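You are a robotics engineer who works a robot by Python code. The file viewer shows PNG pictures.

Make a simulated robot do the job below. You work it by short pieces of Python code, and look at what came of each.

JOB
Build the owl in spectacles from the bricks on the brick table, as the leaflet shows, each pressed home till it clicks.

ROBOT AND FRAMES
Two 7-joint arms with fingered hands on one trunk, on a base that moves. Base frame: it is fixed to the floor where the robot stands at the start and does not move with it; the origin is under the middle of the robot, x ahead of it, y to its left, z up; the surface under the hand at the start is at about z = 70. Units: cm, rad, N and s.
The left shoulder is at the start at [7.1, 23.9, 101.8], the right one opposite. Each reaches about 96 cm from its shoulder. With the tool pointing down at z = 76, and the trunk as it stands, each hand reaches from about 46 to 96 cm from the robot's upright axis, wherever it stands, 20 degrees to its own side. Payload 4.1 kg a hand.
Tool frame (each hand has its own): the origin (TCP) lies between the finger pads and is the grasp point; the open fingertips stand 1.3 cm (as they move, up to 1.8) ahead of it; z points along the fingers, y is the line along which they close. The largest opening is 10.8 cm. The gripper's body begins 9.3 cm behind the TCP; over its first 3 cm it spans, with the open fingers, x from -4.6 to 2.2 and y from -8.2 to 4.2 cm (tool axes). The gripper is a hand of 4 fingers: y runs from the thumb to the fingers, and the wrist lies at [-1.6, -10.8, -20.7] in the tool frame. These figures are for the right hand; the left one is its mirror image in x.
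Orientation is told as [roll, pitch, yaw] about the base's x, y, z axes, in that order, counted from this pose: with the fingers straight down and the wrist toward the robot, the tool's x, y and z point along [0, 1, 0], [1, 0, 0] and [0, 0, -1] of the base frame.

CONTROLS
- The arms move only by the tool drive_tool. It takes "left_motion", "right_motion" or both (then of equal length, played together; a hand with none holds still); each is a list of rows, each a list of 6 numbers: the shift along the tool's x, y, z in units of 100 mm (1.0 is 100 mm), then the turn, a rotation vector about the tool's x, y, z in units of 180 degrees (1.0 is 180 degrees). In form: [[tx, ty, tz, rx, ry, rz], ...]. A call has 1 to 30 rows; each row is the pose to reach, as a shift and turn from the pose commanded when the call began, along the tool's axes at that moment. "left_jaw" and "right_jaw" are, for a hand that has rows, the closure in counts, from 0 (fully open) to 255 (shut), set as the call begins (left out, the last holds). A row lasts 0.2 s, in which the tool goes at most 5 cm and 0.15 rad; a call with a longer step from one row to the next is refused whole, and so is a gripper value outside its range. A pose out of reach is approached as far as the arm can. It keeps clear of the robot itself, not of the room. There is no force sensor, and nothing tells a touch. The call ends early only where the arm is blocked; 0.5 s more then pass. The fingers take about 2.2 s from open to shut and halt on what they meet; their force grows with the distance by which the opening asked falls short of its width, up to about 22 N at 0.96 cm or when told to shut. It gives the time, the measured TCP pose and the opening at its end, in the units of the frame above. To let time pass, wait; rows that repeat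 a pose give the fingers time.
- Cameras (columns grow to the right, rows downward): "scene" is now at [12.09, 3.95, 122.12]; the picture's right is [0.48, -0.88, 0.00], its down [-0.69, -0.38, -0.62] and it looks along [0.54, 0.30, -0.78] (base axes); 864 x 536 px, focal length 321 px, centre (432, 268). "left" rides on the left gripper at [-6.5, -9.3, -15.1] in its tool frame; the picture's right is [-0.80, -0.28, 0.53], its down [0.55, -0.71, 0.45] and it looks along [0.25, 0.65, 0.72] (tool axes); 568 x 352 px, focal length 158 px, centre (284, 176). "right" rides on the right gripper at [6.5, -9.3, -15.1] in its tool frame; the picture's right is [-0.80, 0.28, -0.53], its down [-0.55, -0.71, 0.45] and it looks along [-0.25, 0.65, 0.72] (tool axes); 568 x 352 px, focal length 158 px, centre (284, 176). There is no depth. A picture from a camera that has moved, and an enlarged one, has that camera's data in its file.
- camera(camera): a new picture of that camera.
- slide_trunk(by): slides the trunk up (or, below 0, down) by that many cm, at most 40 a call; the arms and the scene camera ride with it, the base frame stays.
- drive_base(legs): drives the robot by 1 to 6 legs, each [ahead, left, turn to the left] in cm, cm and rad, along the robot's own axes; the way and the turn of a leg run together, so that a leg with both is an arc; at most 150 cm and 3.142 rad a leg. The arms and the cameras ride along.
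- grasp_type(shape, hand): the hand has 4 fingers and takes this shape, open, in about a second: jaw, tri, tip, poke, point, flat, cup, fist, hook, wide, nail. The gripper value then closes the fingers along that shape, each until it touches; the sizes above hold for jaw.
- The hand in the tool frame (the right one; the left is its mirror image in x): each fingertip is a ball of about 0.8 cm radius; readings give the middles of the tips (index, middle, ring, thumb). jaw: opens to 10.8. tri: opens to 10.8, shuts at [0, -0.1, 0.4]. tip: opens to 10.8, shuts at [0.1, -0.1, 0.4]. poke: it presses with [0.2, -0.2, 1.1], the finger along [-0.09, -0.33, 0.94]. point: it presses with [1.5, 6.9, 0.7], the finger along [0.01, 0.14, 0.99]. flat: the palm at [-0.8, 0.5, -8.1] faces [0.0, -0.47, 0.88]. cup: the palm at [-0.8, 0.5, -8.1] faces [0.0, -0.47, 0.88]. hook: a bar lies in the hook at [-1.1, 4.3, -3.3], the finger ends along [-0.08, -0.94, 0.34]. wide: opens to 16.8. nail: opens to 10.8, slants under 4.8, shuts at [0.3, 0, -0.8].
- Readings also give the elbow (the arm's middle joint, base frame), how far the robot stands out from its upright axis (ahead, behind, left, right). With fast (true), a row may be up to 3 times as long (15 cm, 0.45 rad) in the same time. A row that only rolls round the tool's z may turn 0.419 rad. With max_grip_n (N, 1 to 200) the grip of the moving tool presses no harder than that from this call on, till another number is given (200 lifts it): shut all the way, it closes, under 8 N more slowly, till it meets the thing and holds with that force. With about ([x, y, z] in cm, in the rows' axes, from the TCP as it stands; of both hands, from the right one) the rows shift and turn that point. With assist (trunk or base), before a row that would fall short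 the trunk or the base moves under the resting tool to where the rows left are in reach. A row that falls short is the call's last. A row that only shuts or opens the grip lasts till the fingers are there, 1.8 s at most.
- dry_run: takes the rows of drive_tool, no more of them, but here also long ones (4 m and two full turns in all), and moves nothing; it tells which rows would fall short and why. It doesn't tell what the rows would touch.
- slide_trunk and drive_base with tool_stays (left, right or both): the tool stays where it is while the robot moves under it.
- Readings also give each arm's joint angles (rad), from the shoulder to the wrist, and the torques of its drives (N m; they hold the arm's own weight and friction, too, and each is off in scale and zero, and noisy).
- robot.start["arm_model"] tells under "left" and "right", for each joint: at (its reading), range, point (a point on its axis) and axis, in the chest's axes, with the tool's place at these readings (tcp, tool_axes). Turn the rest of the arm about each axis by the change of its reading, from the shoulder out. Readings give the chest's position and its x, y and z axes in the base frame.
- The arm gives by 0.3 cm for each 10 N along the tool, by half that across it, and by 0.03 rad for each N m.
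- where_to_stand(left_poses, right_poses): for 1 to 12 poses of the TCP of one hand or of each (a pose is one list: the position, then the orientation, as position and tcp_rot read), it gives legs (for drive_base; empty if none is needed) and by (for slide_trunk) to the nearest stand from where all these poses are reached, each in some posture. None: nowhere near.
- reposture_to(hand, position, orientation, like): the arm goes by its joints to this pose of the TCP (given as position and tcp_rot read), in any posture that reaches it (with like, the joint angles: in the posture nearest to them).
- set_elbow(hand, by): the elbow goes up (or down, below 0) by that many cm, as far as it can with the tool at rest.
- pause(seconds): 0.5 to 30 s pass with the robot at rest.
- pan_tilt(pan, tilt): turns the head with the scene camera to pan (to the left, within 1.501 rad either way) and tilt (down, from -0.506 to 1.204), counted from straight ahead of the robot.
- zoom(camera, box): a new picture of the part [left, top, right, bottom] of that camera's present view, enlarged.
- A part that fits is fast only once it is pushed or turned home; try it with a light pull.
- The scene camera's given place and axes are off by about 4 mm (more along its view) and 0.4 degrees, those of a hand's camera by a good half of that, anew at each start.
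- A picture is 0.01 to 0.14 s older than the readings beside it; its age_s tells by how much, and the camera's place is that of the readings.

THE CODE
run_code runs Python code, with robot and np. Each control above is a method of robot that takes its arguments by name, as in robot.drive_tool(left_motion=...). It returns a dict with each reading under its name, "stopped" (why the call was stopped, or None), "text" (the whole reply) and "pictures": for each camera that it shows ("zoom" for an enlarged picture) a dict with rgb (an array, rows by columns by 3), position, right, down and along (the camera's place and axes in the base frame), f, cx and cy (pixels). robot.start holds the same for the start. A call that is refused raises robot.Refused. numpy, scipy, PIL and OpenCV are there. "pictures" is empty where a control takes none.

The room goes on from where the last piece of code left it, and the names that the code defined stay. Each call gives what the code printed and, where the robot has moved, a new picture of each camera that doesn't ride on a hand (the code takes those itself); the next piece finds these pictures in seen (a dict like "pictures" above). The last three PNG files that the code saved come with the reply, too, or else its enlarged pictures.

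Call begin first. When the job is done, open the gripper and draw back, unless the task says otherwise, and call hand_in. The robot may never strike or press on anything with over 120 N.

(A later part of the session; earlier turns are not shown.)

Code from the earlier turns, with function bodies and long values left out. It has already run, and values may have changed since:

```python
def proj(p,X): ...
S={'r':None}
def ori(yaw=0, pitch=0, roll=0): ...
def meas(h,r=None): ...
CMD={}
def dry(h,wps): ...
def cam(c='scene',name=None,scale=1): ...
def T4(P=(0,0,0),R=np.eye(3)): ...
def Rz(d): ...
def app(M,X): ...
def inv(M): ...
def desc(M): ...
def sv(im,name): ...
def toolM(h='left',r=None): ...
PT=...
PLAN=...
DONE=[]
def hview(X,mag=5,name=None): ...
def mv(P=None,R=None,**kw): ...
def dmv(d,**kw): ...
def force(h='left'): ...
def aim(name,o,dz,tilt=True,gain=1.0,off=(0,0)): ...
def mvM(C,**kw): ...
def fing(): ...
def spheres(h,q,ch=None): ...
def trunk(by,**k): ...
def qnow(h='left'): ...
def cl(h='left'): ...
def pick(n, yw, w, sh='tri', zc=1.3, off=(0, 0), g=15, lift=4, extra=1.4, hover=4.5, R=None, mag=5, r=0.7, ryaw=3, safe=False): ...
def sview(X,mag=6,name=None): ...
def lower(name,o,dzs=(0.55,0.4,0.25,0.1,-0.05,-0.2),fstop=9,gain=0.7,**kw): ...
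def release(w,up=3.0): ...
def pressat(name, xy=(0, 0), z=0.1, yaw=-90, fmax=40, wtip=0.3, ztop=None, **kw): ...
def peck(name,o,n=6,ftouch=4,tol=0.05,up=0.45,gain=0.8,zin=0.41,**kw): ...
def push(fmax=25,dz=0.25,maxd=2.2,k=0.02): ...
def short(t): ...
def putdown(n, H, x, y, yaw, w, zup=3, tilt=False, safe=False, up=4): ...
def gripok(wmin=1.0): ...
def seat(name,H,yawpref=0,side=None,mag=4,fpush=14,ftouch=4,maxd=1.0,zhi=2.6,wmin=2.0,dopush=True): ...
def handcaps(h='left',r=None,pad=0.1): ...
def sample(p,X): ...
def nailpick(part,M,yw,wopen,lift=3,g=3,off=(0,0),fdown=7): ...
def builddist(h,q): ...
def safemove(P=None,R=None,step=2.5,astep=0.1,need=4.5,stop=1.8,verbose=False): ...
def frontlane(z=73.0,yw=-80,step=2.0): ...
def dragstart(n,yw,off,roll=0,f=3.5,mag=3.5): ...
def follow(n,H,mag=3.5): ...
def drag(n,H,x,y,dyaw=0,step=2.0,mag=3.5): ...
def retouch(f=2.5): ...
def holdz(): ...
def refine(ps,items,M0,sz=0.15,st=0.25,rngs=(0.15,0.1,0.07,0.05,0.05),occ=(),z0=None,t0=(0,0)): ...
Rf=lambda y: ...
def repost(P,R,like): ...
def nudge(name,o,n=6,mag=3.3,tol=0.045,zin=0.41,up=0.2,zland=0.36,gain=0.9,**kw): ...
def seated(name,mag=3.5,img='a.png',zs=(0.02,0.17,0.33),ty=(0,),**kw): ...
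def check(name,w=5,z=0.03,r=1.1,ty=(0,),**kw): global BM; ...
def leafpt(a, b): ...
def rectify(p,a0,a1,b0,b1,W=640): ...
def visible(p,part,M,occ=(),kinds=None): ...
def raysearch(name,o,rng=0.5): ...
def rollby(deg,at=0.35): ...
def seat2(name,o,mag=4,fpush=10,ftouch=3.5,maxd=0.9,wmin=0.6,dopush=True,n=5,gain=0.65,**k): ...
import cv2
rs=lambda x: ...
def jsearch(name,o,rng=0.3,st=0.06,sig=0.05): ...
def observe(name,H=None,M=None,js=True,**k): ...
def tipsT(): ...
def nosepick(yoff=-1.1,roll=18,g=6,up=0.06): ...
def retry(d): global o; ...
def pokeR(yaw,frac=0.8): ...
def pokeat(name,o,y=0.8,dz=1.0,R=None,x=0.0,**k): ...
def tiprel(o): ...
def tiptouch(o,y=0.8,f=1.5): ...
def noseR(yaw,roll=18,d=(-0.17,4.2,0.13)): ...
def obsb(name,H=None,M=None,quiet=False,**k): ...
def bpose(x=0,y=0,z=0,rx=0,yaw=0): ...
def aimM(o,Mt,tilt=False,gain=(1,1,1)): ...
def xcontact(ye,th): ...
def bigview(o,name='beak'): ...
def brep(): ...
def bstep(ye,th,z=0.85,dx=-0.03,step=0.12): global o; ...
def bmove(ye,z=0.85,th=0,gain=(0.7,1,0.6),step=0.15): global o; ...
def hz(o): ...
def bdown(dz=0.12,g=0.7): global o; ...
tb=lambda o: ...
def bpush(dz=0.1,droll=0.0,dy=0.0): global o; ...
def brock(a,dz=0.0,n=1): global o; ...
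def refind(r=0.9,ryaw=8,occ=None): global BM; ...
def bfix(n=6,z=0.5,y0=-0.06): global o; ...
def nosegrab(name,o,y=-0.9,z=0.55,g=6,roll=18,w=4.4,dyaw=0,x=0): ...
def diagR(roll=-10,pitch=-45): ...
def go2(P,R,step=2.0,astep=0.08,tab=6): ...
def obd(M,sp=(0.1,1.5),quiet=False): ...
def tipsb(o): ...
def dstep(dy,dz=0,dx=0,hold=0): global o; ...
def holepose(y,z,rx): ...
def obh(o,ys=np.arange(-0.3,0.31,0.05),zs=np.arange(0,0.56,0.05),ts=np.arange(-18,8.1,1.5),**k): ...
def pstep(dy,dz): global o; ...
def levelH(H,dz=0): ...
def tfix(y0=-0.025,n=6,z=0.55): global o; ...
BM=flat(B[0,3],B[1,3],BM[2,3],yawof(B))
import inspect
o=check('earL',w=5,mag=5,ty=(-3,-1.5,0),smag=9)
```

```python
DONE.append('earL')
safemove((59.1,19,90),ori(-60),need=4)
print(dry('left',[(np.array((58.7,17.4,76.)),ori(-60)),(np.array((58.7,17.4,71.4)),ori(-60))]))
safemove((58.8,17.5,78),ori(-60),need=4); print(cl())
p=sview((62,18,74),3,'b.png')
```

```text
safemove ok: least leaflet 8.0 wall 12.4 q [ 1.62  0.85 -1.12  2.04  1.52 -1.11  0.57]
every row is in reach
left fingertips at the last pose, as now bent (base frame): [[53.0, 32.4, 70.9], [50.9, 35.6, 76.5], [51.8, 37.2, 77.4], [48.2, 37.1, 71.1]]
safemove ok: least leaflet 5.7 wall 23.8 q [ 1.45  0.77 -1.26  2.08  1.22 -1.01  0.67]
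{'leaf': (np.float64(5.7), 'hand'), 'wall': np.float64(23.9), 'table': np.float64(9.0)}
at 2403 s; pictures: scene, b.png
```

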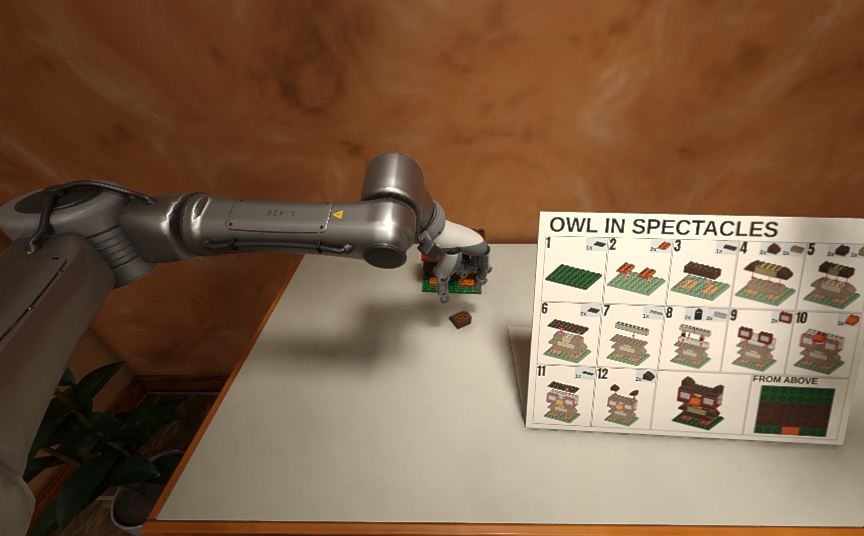

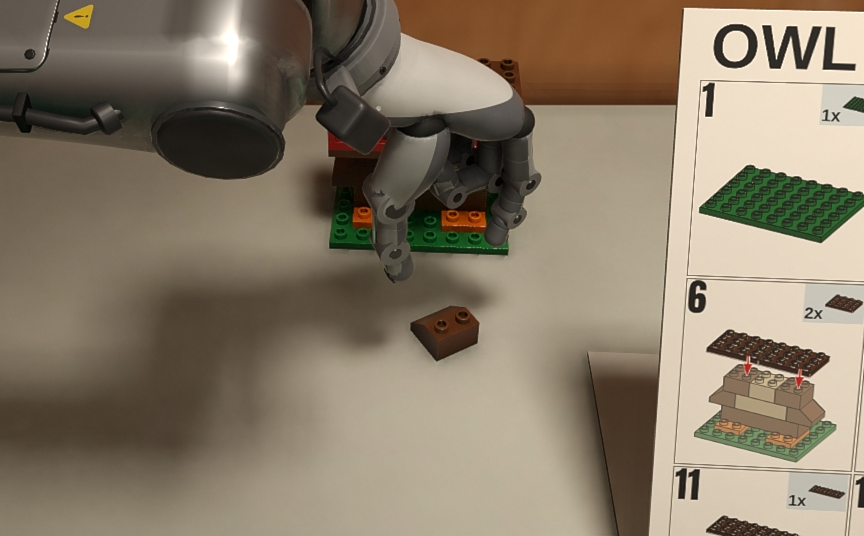

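```python
H=pick('sld',-59.8,3.18,sh='tip',zc=1.15,off=(0,0.4),g=6,lift=3,mag=5)
print(cl())
```

```text
found pos [59.074 17.439 69.991] rpy [ -0.05   0.03 120.06] 0.91 {'leaf': (np.float64(5.6), 'hand'), 'wall': np.float64(23.9), 'table': np.float64(7.1)}
shut w 2.67 idx [0.03 2.08 0.39] th [ 0.16 -2.21  0.28] [ 1.2 -1.1 -0.8]
H pos [0.594 0.088 1.711] rpy [179.42   0.1  -89.97] 0.83
lifted w 2.67 idx [0.03 2.08 0.39] th [ 0.16 -2.21  0.28] H pos [0.599 0.097 1.742] rpy [179.66   0.2  -90.03] 0.83
{'leaf': (np.float64(5.3), 'hand'), 'wall': np.float64(24.3), 'table': np.float64(5.5)}
at 2408 s; pictures: scene, a.png
```

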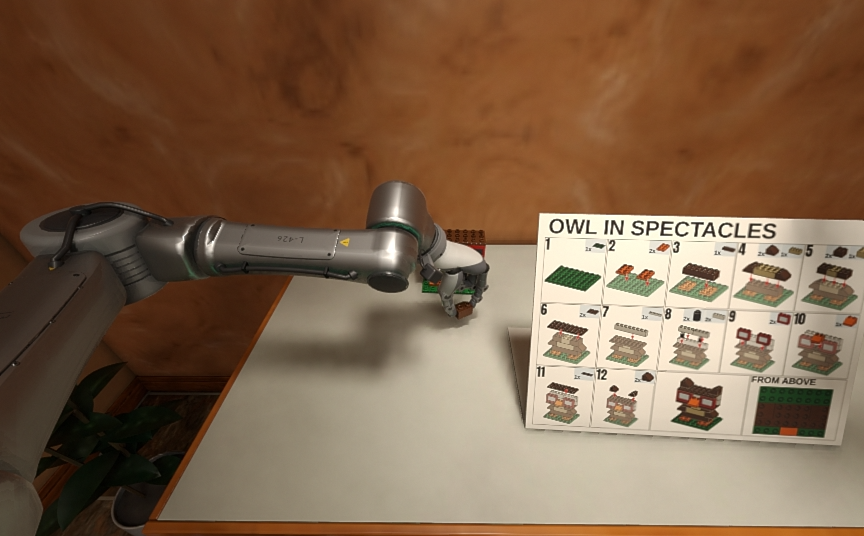

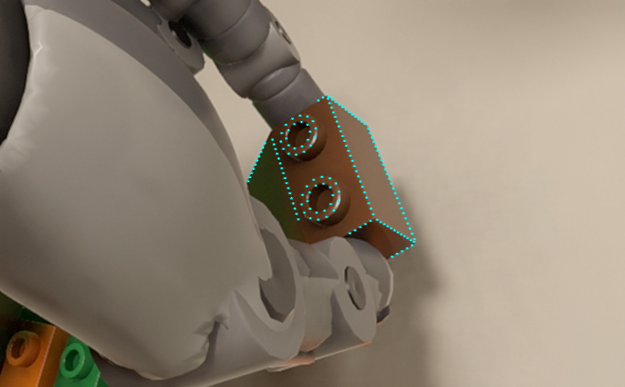

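```python
C=BM@T4((0,0,2.5))@PLAN['earR'][1]@inv(H); print(desc(C))
safemove((58.7,18.5,89.5),ori(-59.8),step=2,need=4); gripok(2.4)
safemove((72,17,89.5),ori(-40),step=2,need=4); gripok(2.4)
safemove((72,15,88.5),ori(-3),step=2,need=3.5); gripok(2.4); print(fing(),cl())
safemove(C[:3,3],ori(-3),step=1.5,need=3); gripok(2.4); print(fing(),cl())
refind(0.9,3,occ=[(PT['sl'],toolM()@H)])
o=obsb('earR',H,smag=9)
```

```text
pos [71.63  13.068 86.425] rpy [179.79   0.34  86.68]
safemove ok: least leaflet 5.6 wall 24.1 q [ 1.63  0.84 -1.13  2.04  1.52 -1.1   0.58]
safemove ok: least leaflet 8.6 wall 10.9 q [ 1.67  0.66 -1.22  1.62  1.38 -1.14  0.68]
safemove ok: least leaflet 7.7 wall 10.9 q [ 1.77  0.53 -1.34  1.6   1.18 -1.42  1.43]
w 2.55 idx [-0.04  2.02  0.62] th [ 0.09 -2.26  0.32] {'leaf': (np.float64(7.7), 'fore'), 'wall': np.float64(11.3), 'table': np.float64(19.7)}
safemove ok: least leaflet 5.0 wall 11.5 q [ 1.75  0.49 -1.36  1.6   1.15 -1.41  1.47]
w 2.45 idx [-0.04  2.02  0.62] th [ 0.09 -2.26  0.32] {'leaf': (np.float64(5.0), 'fore'), 'wall': np.float64(11.9), 'table': np.float64(17.6)}
build pos [72.002 18.571 70.695] rpy [ -0.12  -0.2  -93.42] 0.65
earR err [ 0.1  -0.2   2.68 -0.41  0.94 -0.17] fit 0.82 ['0.89/157', '0.81/92'] B [ 72.03  18.59  70.61 -93.25]
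at 2425 s; pictures: scene, a.png
```

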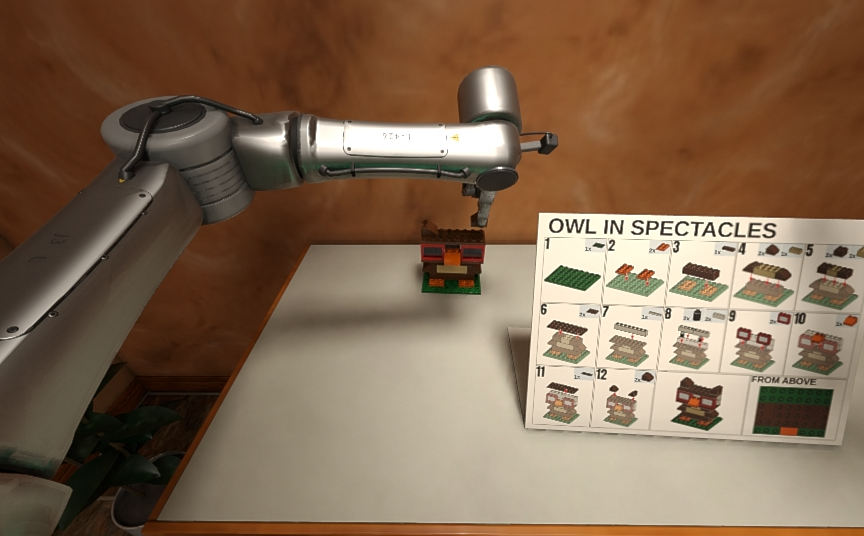

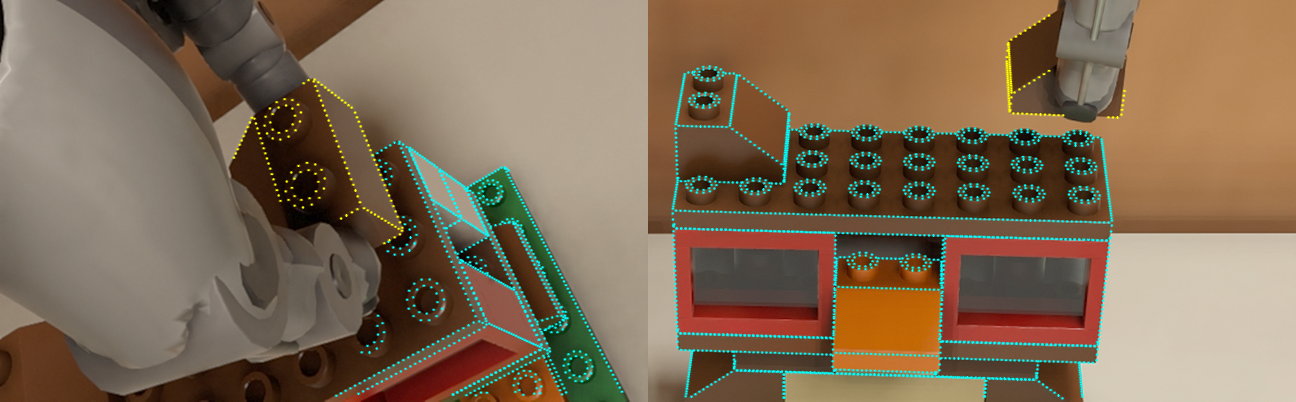

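```python
mvM(aim('earR',o,1.4,gain=0.8),step=0.8,hold=1); o=obsb('earR',o['H'],smag=9); print(fing(),cl())
mvM(aim('earR',o,0.8,gain=0.75),step=0.6,hold=1); o=obsb('earR',o['H'],smag=9); print(fing(),cl())
```

```text
earR err [ 0.05  0.03  1.39  0.37 -0.53  0.22] fit 0.82 ['0.90/159', '0.82/94'] B [ 72.06  18.63  70.63 -93.22]
w 2.48 idx [-0.04  2.02  0.62] th [ 0.09 -2.26  0.32] {'leaf': (np.float64(4.4), 'fore'), 'wall': np.float64(11.7), 'table': np.float64(16.3)}
earR err [ 0.09 -0.02  0.83 -0.32  0.08 -0.26] fit 0.81 ['0.91/159', '0.78/90'] B [ 72.    18.49  70.56 -93.21]
w 2.49 idx [-0.04  2.02  0.62] th [ 0.09 -2.26  0.32] {'leaf': (np.float64(4.1), 'fore'), 'wall': np.float64(11.6), 'table': np.float64(15.7)}
at 2427 s; pictures: scene, a.png
```

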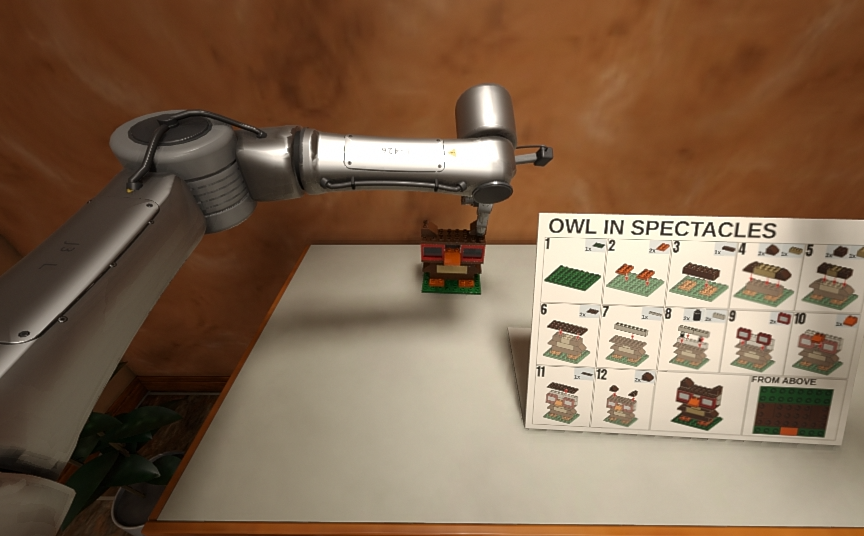

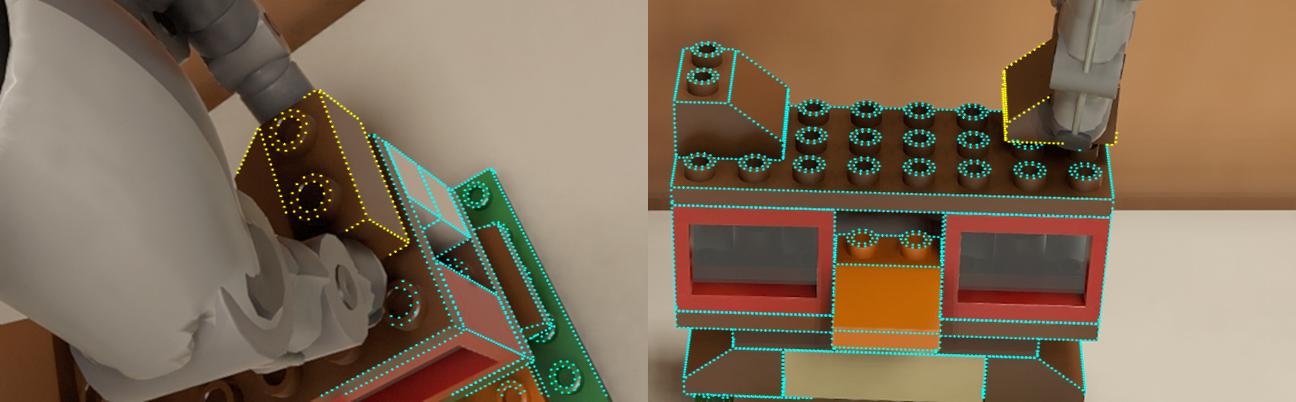

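```python
o=lower('earR',o,fstop=2.6,mag=5,smag=9,gain=0.75); gripok(2.1)
o=peck('earR',o,n=4,mag=5,smag=9,ftouch=3.5,up=0.25,gain=0.65); gripok(2.1); print(o['ok'],fing(),force().round(1),cl())
```

```text
lower 0.40:1(-0,1) 0.25:2(-1,0) 0.10:5(-1,0) w 2.58 idx [-0.04  2.02  0.62] th [ 0.09 -2.26  0.32]
earR err [ 0.02 -0.    0.38 -0.57  0.72 -0.02] fit 0.82 ['0.90/157', '0.74/90'] B [ 71.99  18.51  70.64 -93.13]
True w 2.58 idx [-0.04  2.02  0.62] th [ 0.09 -2.26  0.32] [-0.8  0.4  4.8] {'leaf': (np.float64(3.8), 'fore'), 'wall': np.float64(11.7), 'table': np.float64(15.2)}
at 2430 s; pictures: scene, a.png
```

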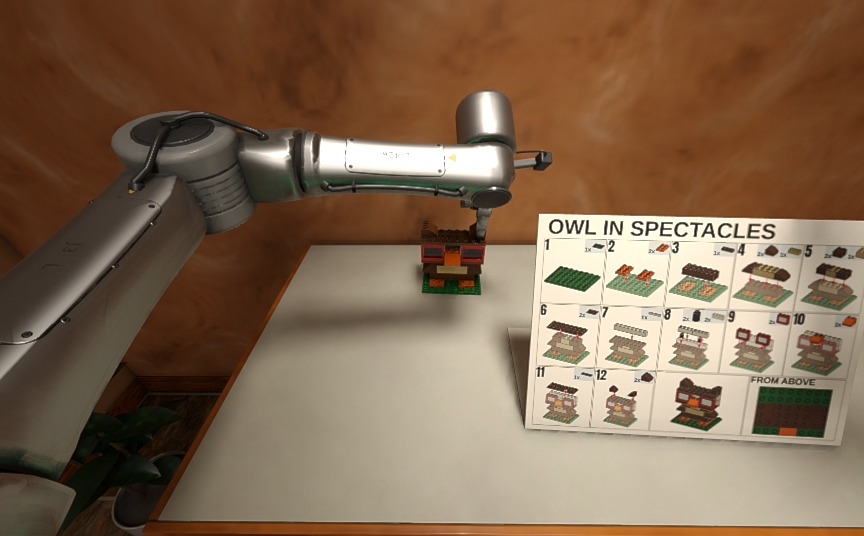

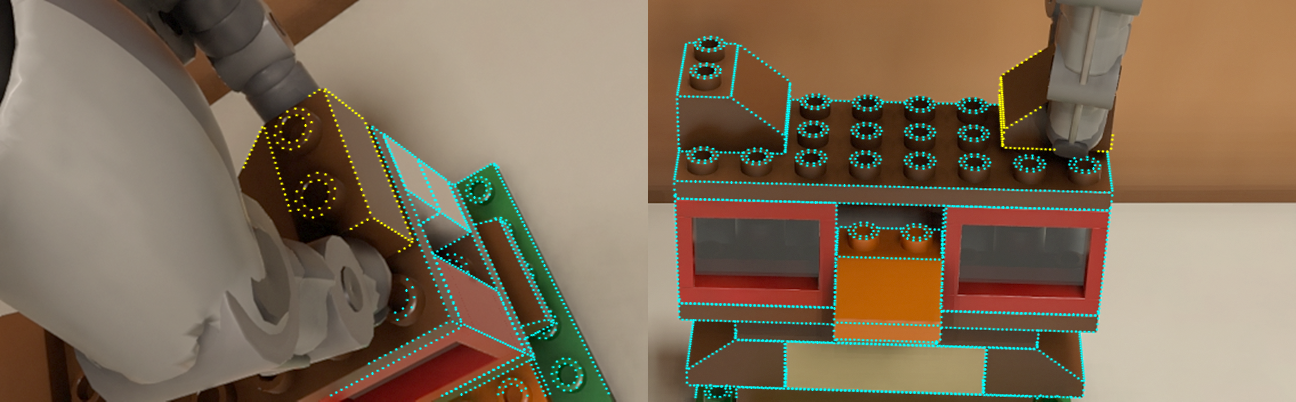

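```python
mv(jaw=255,max_grip_n=12,hold=2); print(fing())
push(13,dz=0.2,maxd=1.0)
o=obsb('earR',M=T4((0,0,0.22))@PLAN['earR'][1],smag=9); print(cl())
```

```text
w 2.61 idx [-0.13  1.98  0.41] th [ 0.16 -2.19  0.32]
push -0.2/0.25/7(-0,0) -0.4/0.20/10(-1,-0) -0.6/0.18/11(-0,-1) -0.8/0.08/14(-1,1) w 2.66 idx [-0.13  1.98  0.41] th [ 0.16 -2.19  0.32]
  (search moved [ 0.   -0.03 -0.   -4.5 ] )
earR err [ 0.01 -0.    0.23 -0.1   6.74 -0.16] fit 0.82 ['0.85/159', '0.78/89'] B [ 72.    18.53  70.66 -93.14]
{'leaf': (np.float64(3.5), 'fore'), 'wall': np.float64(11.7), 'table': np.float64(14.8)}
at 2434 s; pictures: scene, a.png
```

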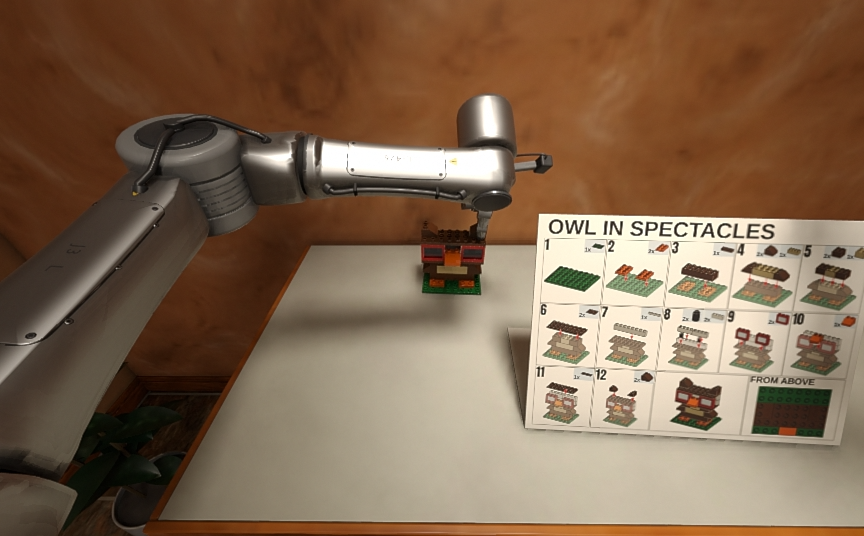

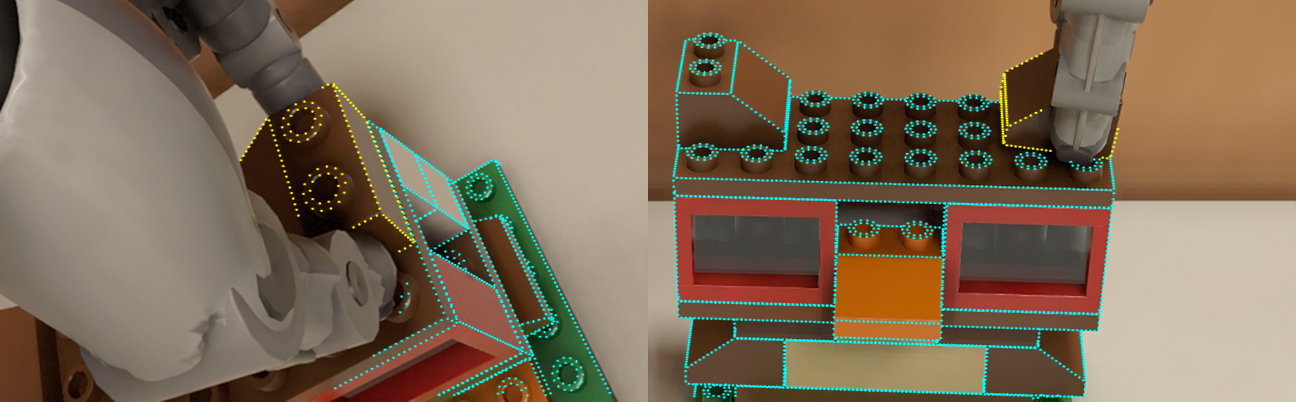

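```python
release(4.6,up=3.5)
refind(0.6,3,occ=[(PT['sl'],BM@o['Mr'])])
o=obsb('earR',M=o['Mr'],smag=9)
dx=0.6+2.3*np.radians(o['e'][4]); print(dx)
pressat('earR',(dx,0),z=0.12,yaw=0,fmax=30,wtip=0.1,lean=(0,0.18))
o=check('earR',w=5,mag=5,ty=(0,2,4,6),smag=9); print(cl())
```

```text
build pos [71.772 18.474 70.771] rpy [ -0.33  -0.27 -93.02] 0.6
earR err [-0.    0.03  0.21  0.19  6.77 -0.24] fit 0.81 ['0.80/209', '0.78/163'] B [ 71.83  18.5   70.68 -93.05]
0.8718810057018507
press -0.3/-0.04/1(1,-1) -0.9/-0.04/11(1,-3) -1.5/-0.42/20(-2,-2) -1.9/-0.22/30(-2,-2)
earR err [-0.01  0.04 -0.01  0.56  0.42 -0.34] fit 0.79 ['0.67/208', '0.75/214'] B [ 72.13  18.52  70.67 -92.23]
{'leaf': (np.float64(7.0), 'fore'), 'wall': np.float64(11.9), 'table': np.float64(20.3)}
at 2450 s; pictures: scene, a.png
```

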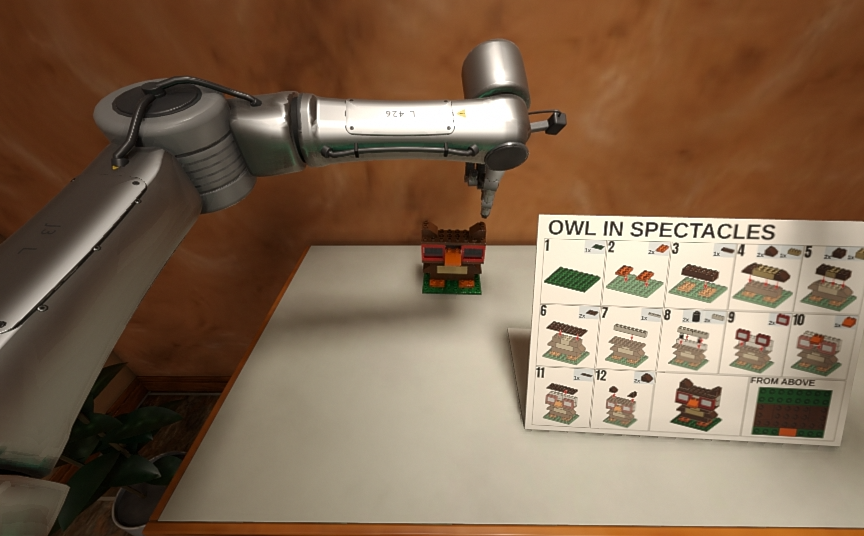

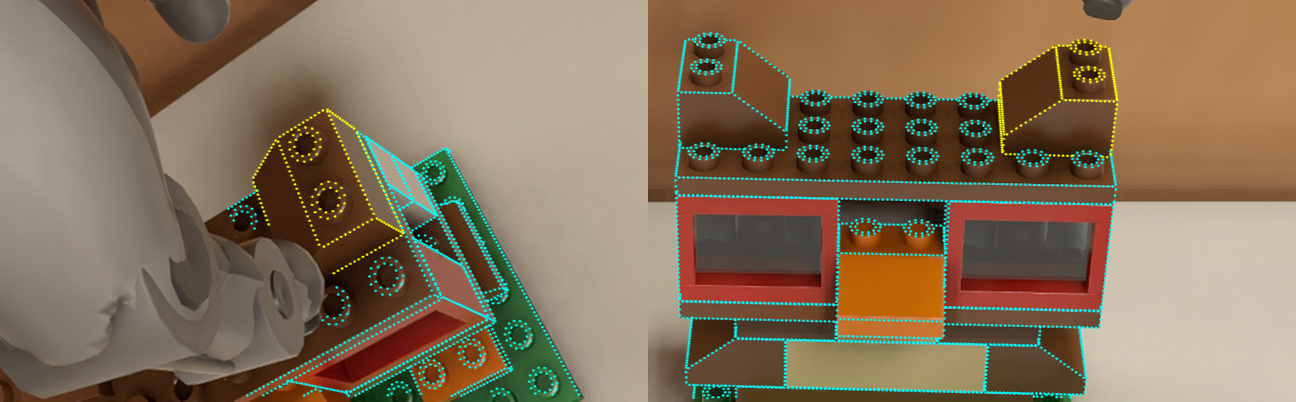

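```python
DONE.append('earR')
dmv((0,0,2.5),step=1.5)
safemove((70,24,92),ori(-30),need=4)
safemove((68,38,90),ori(-70),need=4)
print(ori(0,45).round(2)); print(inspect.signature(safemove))
p=sview(app(BM,(0,-1,6.5)),6,'b.png')
```

```text
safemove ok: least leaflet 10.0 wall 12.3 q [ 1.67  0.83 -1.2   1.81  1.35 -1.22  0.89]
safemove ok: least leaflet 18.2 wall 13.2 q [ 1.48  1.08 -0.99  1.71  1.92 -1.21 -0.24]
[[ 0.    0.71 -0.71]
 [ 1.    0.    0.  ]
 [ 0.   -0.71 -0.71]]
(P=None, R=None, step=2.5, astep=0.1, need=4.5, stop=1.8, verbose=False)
at 2459 s; pictures: scene, b.png
```

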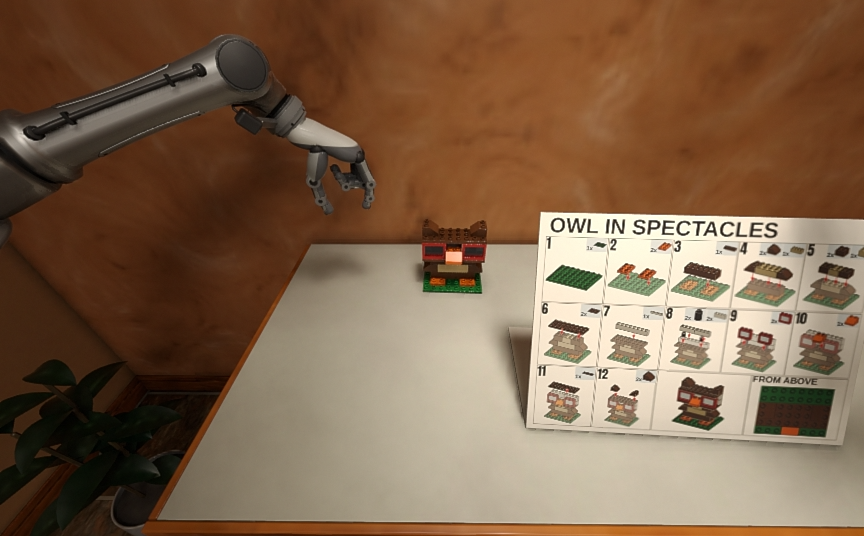

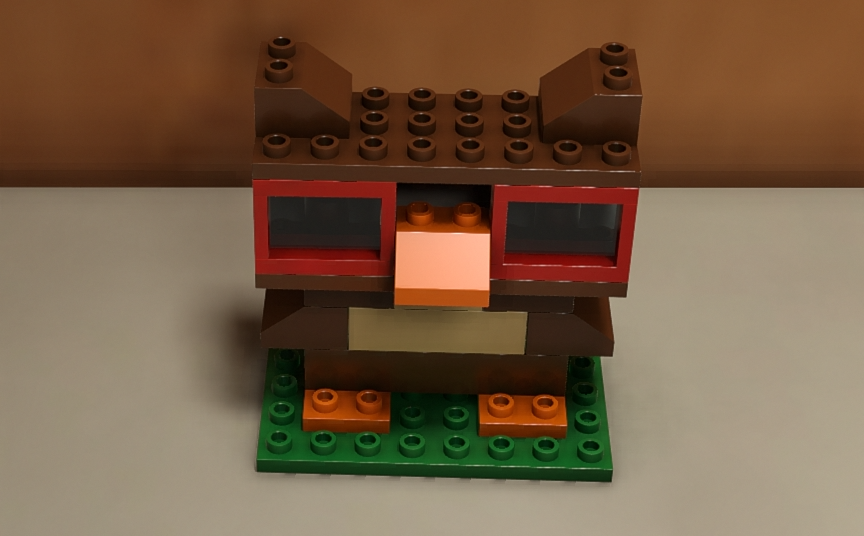

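```python
Rv=Rz(-80)@ori(0,-40); Pv=np.array((74.,35,80))
print('cam',(Pv+Rv@[-6.5,-9.3,-15.1]).round(1),'wrist',(Pv+Rv@[1.6,-10.8,-20.7]).round(1))
print(dry('left',[(np.array((71.,37,86)),Rz(-75)@ori(0,-20)),(Pv,Rv)]))
```

```text
cam [64.7 50.4 85.6] wrist [71.8 56.5 88.9]
every row is in reach
left fingertips at the last pose, as now bent (base frame): [[60.7, 53.5, 81.9], [58.5, 59.5, 83.7], [59.7, 61.2, 84.1], [58.6, 58.1, 77.7]]
at 2459 s; pictures: scene
```

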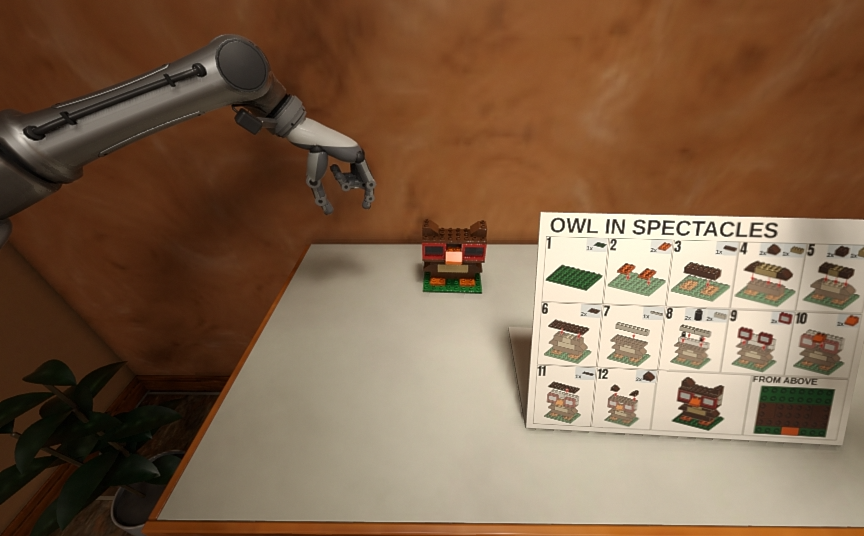

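```python
safemove((71.,37,86),Rz(-75)@ori(0,-20),need=4)
safemove((75,35,78),Rv,need=4); print(cl())
p=hview(app(BM,(-6,-0.5,10)),6); sv(cv2.resize(p['rgb'],None,fx=2,fy=2,interpolation=cv2.INTER_CUBIC),'a.png')
p=hview(app(BM,(-5,-0.5,3.5)),6); sv(cv2.resize(p['rgb'],None,fx=2,fy=2,interpolation=cv2.INTER_CUBIC),'b.png')
```

```text
safemove ok: least leaflet 29.0 wall 12.6 q [ 1.23  1.05 -0.84  1.64  2.06 -0.98 -0.58]
safemove ok: least leaflet 31.1 wall 9.3 q [ 1.    0.83 -0.62  1.35  2.27 -1.01 -1.07]
{'leaf': (np.float64(32.9), 'hand'), 'wall': np.float64(9.3), 'table': np.float64(4.8)}
at 2465 s; pictures: scene, a.png, b.png
```

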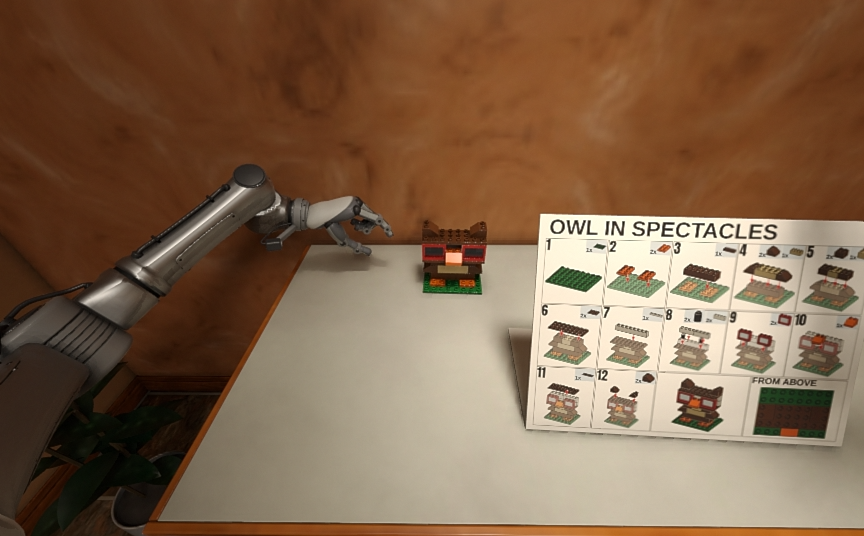

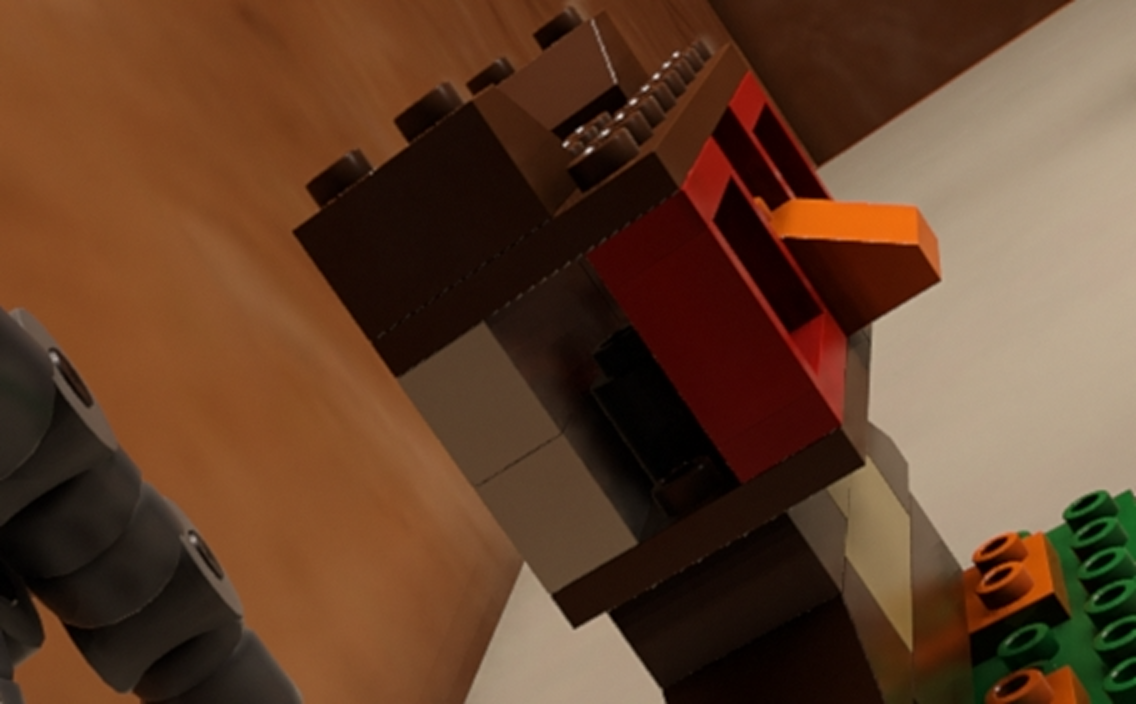

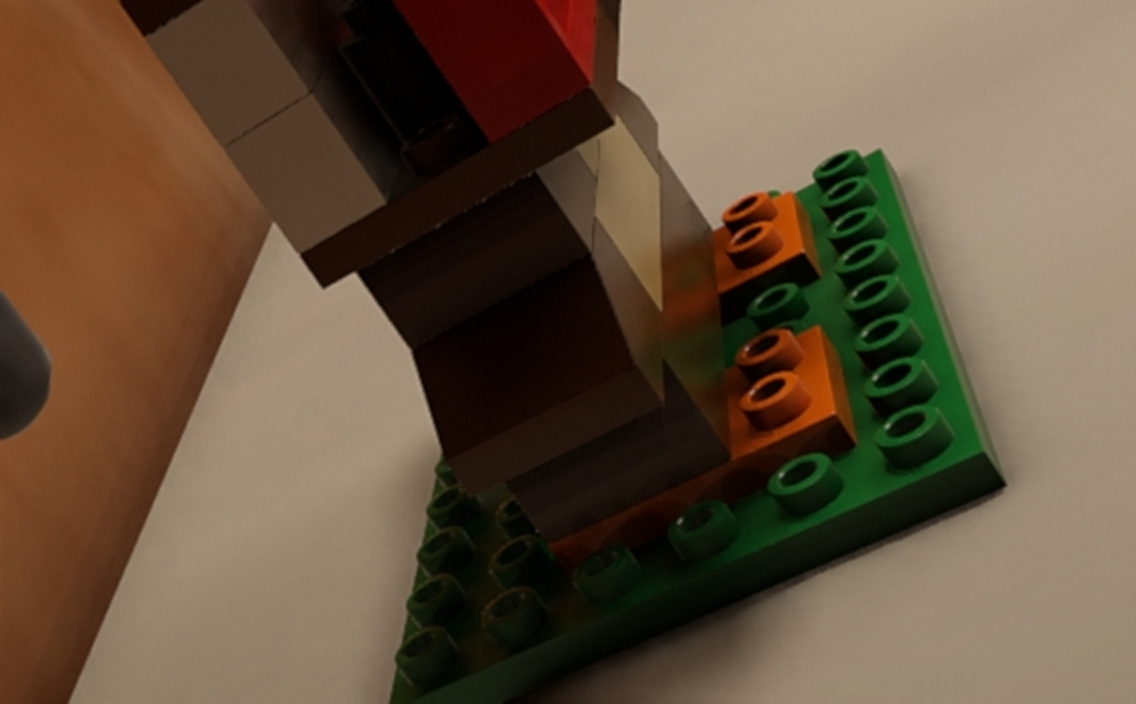

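```python
Rv2=Rz(-25)@ori(0,-38); Pv2=np.array((60.,26,78.5))
print('cam',(Pv2+Rv2@[-6.5,-9.3,-15.1]).round(1),'wrist',(Pv2+Rv2@[1.6,-10.8,-20.7]).round(1))
mid=np.array((62.,38,82)); Rm=Rz(-55)@ori(0,-35)
res=dry('left',[(mid,Rm),(Pv2,Rv2)]); print(res)
```

```text
cam [42.2 27.1 84.7] wrist [41.4 36.4 88.2]
every row is in reach
left fingertips at the last pose, as now bent (base frame): [[51.9, 42.9, 80.1], [45.7, 44.5, 82.2], [45.1, 46.4, 82.6], [46.7, 43.8, 76.1]]
at 2465 s; pictures: scene
```

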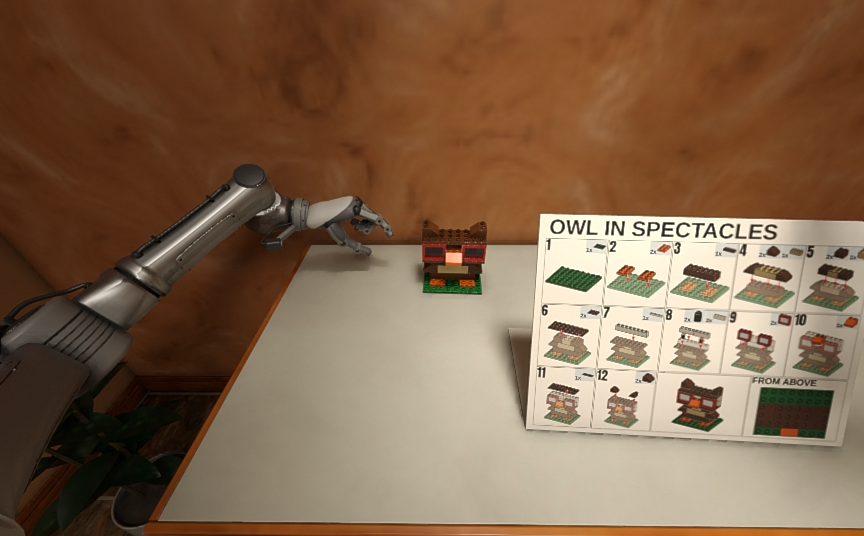

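```python
safemove(mid,Rm,need=4)
safemove((58.5,27,78.5),Rv2,need=4); print(cl())
def upright(X,mag,name,sc=2.0):
    p=hview(X,mag); a=np.array(proj(p,X)); b=np.array(proj(p,X+[0,0,1.])); d=b-a
    ang=np.degrees(np.arctan2(d[0],-d[1])); h,w=p['rgb'].shape[:2]
    Mx_=cv2.getRotationMatrix2D((float(a[0]),float(a[1])),ang,sc); Mx_[:,2]+=np.array([600,450])-a
    im=cv2.warpAffine(p['rgb'],Mx_,(1200,900),flags=cv2.INTER_CUBIC)
    im=(255*(im/255.)**0.7).astype(np.uint8); sv(im,name); return p
p=upright(app(BM,(0,-2.5,9.5)),6,'a.png'); p=upright(app(BM,(0,-2,3.5)),6,'b.png')
```

```text
safemove ok: least leaflet 29.9 wall 11.8 q [ 0.9   1.38 -0.98  2.26  1.03 -0.24  0.46]
STOPPED: stopped in row 1 (left hand): the arm was blocked; the commanded pose is now the measured one
clock: 2474.9
left_position: [47.39, 44.53, 79.49]
left_tcp_rot: [0.002, -0.666, -0.13]
left_width: 4.98
left_shape: tip
left_fingertips: [[-0.05, 3.34, 0.34], [0.81, -0.45, -5.11], [2.73, -0.79, -6.0], [0.29, -3.26, 0.3]]
left_joint angles: [0.663, 0.724, -0.911, 2.426, -0.063, -1.241, 1.063]
left_joint torques: [16.61, 3.96, 9.32, 4.36, -1.72, 0.73, 0.12]
left_elbow: [11.09, 74.66, 73.06]
right_
Traceback (most recent call last):
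  File "code289", line 2, in <module>
    safemove((58.5,27,78.5),Rv2,need=4); print(cl())
    ~~~~~~~~^^^^^^^^^^^^^^^^^^^^^^^^^^^
  File "code93", line 16, in safemove
    if r.get('stopped'): raise Exception('stopped')
                         ^^^^^^^^^^^^^^^^^^^^^^^^^^
Exception: stopped
at 2475 s; pictures: scene
```

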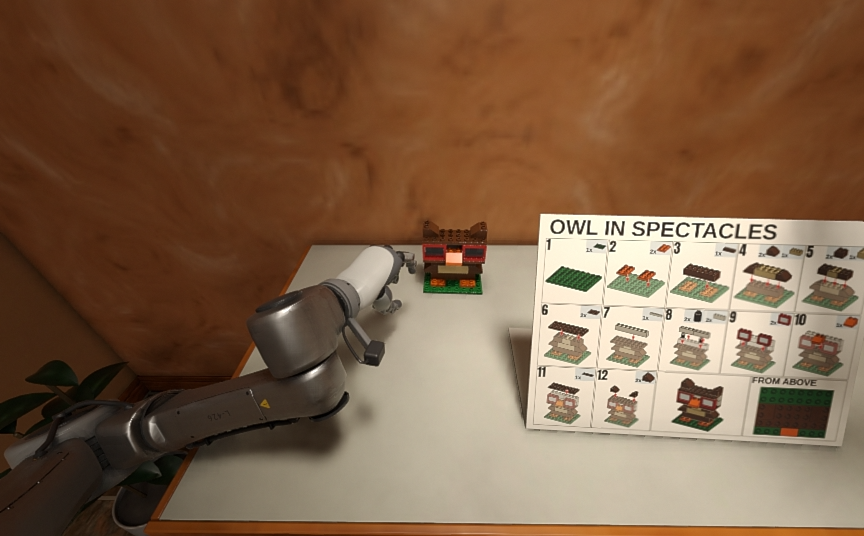

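```python
print(S['r']['text'][:1500])
print(cl())
for n,c,r in spheres('left',qnow()): print(n,c.round(1),r)
print(meas('left'),CMD['left'])
r=robot.zoom(camera='scene',box=[0,280,412,536]); sv(r['pictures']['zoom']['rgb'],'a.png')
```

```text
clock: 2474.9
left_position: [47.39, 44.53, 79.49]
left_tcp_rot: [0.002, -0.666, -0.13]
left_width: 4.98
left_shape: tip
left_fingertips: [[-0.05, 3.34, 0.34], [0.81, -0.45, -5.11], [2.73, -0.79, -6.0], [0.29, -3.26, 0.3]]
left_joint angles: [0.663, 0.724, -0.911, 2.426, -0.063, -1.241, 1.063]
left_joint torques: [16.61, 3.96, 9.32, 4.36, -1.72, 0.73, 0.12]
left_elbow: [11.09, 74.66, 73.06]
right_position: [47.13, -6.63, 111.87]
right_tcp_rot: [0.0, 0.002, 0.322]
right_width: 10.75
right_shape: jaw
right_fingertips: [[0.96, 6.09, 0.41], [-1.06, 6.23, 0.38], [-2.75, 6.18, -0.03], [-0.71, -6.1, 0.15]]
right_joint angles: [1.677, 1.915, -0.815, 1.716, -1.279, 1.728, -2.801]
right_joint torques: [4.87, -2.63, 5.32, -2.32, 0.38, -1.35, 0.07]
right_elbow: [22.56, -31.17, 109.98]
left joints allow a turn about the tool's z of: [1.396, -1.222]
trunk travel left (down, up): [-45.2, 48.8]
robot x, y, heading: [-5.01, 22.31, 0.317]
stands out: [60.6, 28.9, 52.3, 66.7]
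chest position: [-4.88, 21.89, 94.6]
chest axes: [[0.9488, 0.316, -0.0026], [-0.316, 0.9488, 0.0012], [0.0029, -0.0003, 1.0]]
head pan, tilt: [0.0, 0.649]
stopped in row 1 (left hand): the arm was blocked; the commanded pose is now the measured one
{'leaf': (np.float64(18.1), 'hand'), 'wall': np.float64(29.5), 'table': np.float64(-5.2)}
upper [16.3 53.  88.7] 5.5
upper [18.4 55.4 86.5] 5.5
upper [20.5 57.7 84.4] 5.5
upper [22.7 60.  82.2] 5.5
upper [24.8 62.4 80.1] 5.5
upper [26.9 64.7 77.9] 5.5
upper [29.1 67.1 75.8] 5.5
upper [31.2 69.4 73.6] 5.5
elbow [33.4 67.1 73.3] 5.5
elbow [34.9 62.  74.5] 5.2
fore [36.5 56.9 75.7] 4.6
fore [36.6 53.9 76.9] 4.485714285714286
fore [36.7 50.9 78. ] 4.371428571428571
fore [36.8 47.9 79.2] 4.257142857142857
fore [36.9 44.9 80.3] 4.142857142857142
fore [37.  41.9 81.5] 4.0285714285714285
fore [37.1 38.9 82.6] 3.9142857142857137
fore [37.2 35.9 83.8] 3.8
wrist [39.9 38.1 89.3] 4.5
wrist [38.1 36.6 85.5] 4.3
wrist [41.7 39.7 93.1] 4.3
wrist [44.7 35.9 87.9] 4.0
hand [39.5 29.  86.1] 2.5
hand [49.5 33.2 86.7] 4.0
hand [54.7 30.8 87.5] 3.8
elbow [32.2 66.3 71.3] 5.5
elbow [34.5 68.  75.4] 5.5
(array([58.799, 27.774, 79.49 ]), array([[ 0.428,  0.71 ,  0.559],
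       [ 0.904, -0.337, -0.263],
       [ 0.002,  0.618, -0.786]])) (array([58.799, 27.774, 79.49 ]), array([[ 0.428,  0.71 ,  0.559],
       [ 0.904, -0.337, -0.263],
       [ 0.002,  0.618, -0.786]]))
at 2475 s; pictures: a.png
```

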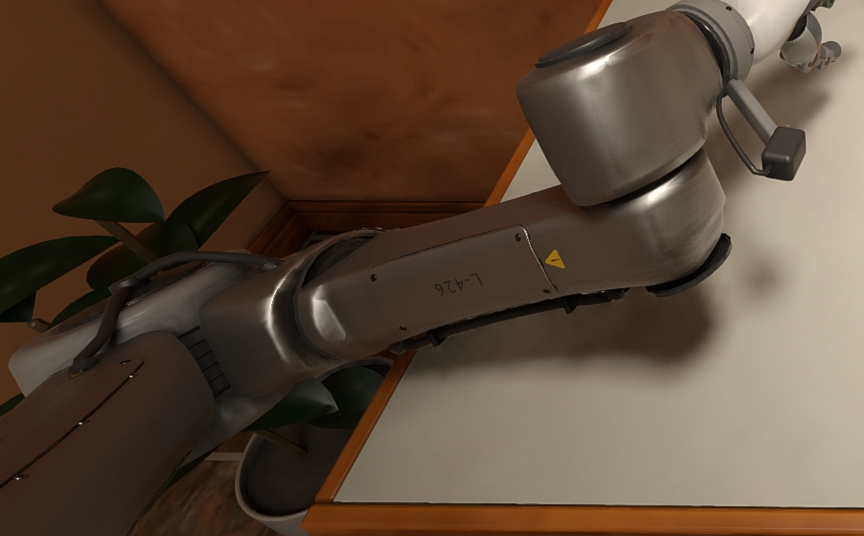

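```python
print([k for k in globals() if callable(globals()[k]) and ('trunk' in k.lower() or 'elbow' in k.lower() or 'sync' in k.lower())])
r=robot.slide_trunk(by=12); S['r']=r; print(r['stopped'],r['left_elbow'],r['left_position'],r['left_joint torques'])
CMD['left']=meas('left'); print(cl())
p=cam('scene')
```

```text
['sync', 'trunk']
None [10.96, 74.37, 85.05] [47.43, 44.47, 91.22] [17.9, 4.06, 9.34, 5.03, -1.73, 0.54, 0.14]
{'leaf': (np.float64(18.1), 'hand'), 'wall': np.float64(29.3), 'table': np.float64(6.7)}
at 2477 s; pictures: scene
```

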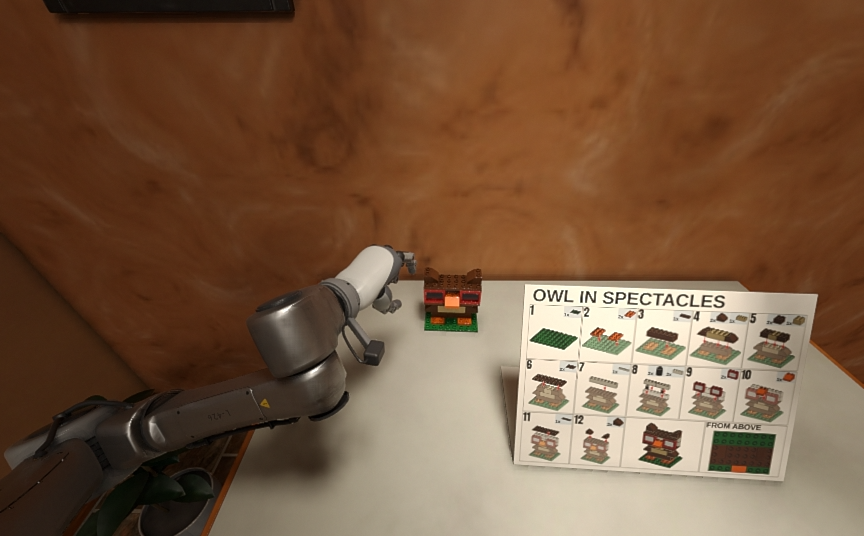

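```python
r=robot.set_elbow(hand='left',by=15); S['r']=r; CMD['left']=meas('left'); print(r['stopped'],r['left_elbow'],cl())
def upright(X,mag,name,sc=2.0):
    p=hview(X,mag); a=np.array(proj(p,X)); b=np.array(proj(p,X+[0,0,1.])); d=b-a
    ang=np.degrees(np.arctan2(d[0],-d[1])); h,w=p['rgb'].shape[:2]
    Mx_=cv2.getRotationMatrix2D((float(a[0]),float(a[1])),ang,sc); Mx_[:,2]+=np.array([600,450])-a
    im=cv2.warpAffine(p['rgb'],Mx_,(1200,900),flags=cv2.INTER_CUBIC)
    im=(255*(im/255.)**0.7).astype(np.uint8); sv(im,name); return p
p=upright(app(BM,(0,-2,7)),5,'a.png',2.4)
```

```text
None [13.58, 80.07, 100.02] {'leaf': (np.float64(18.2), 'hand'), 'wall': np.float64(29.4), 'table': np.float64(16.5)}
at 2478 s; pictures: scene, a.png
```

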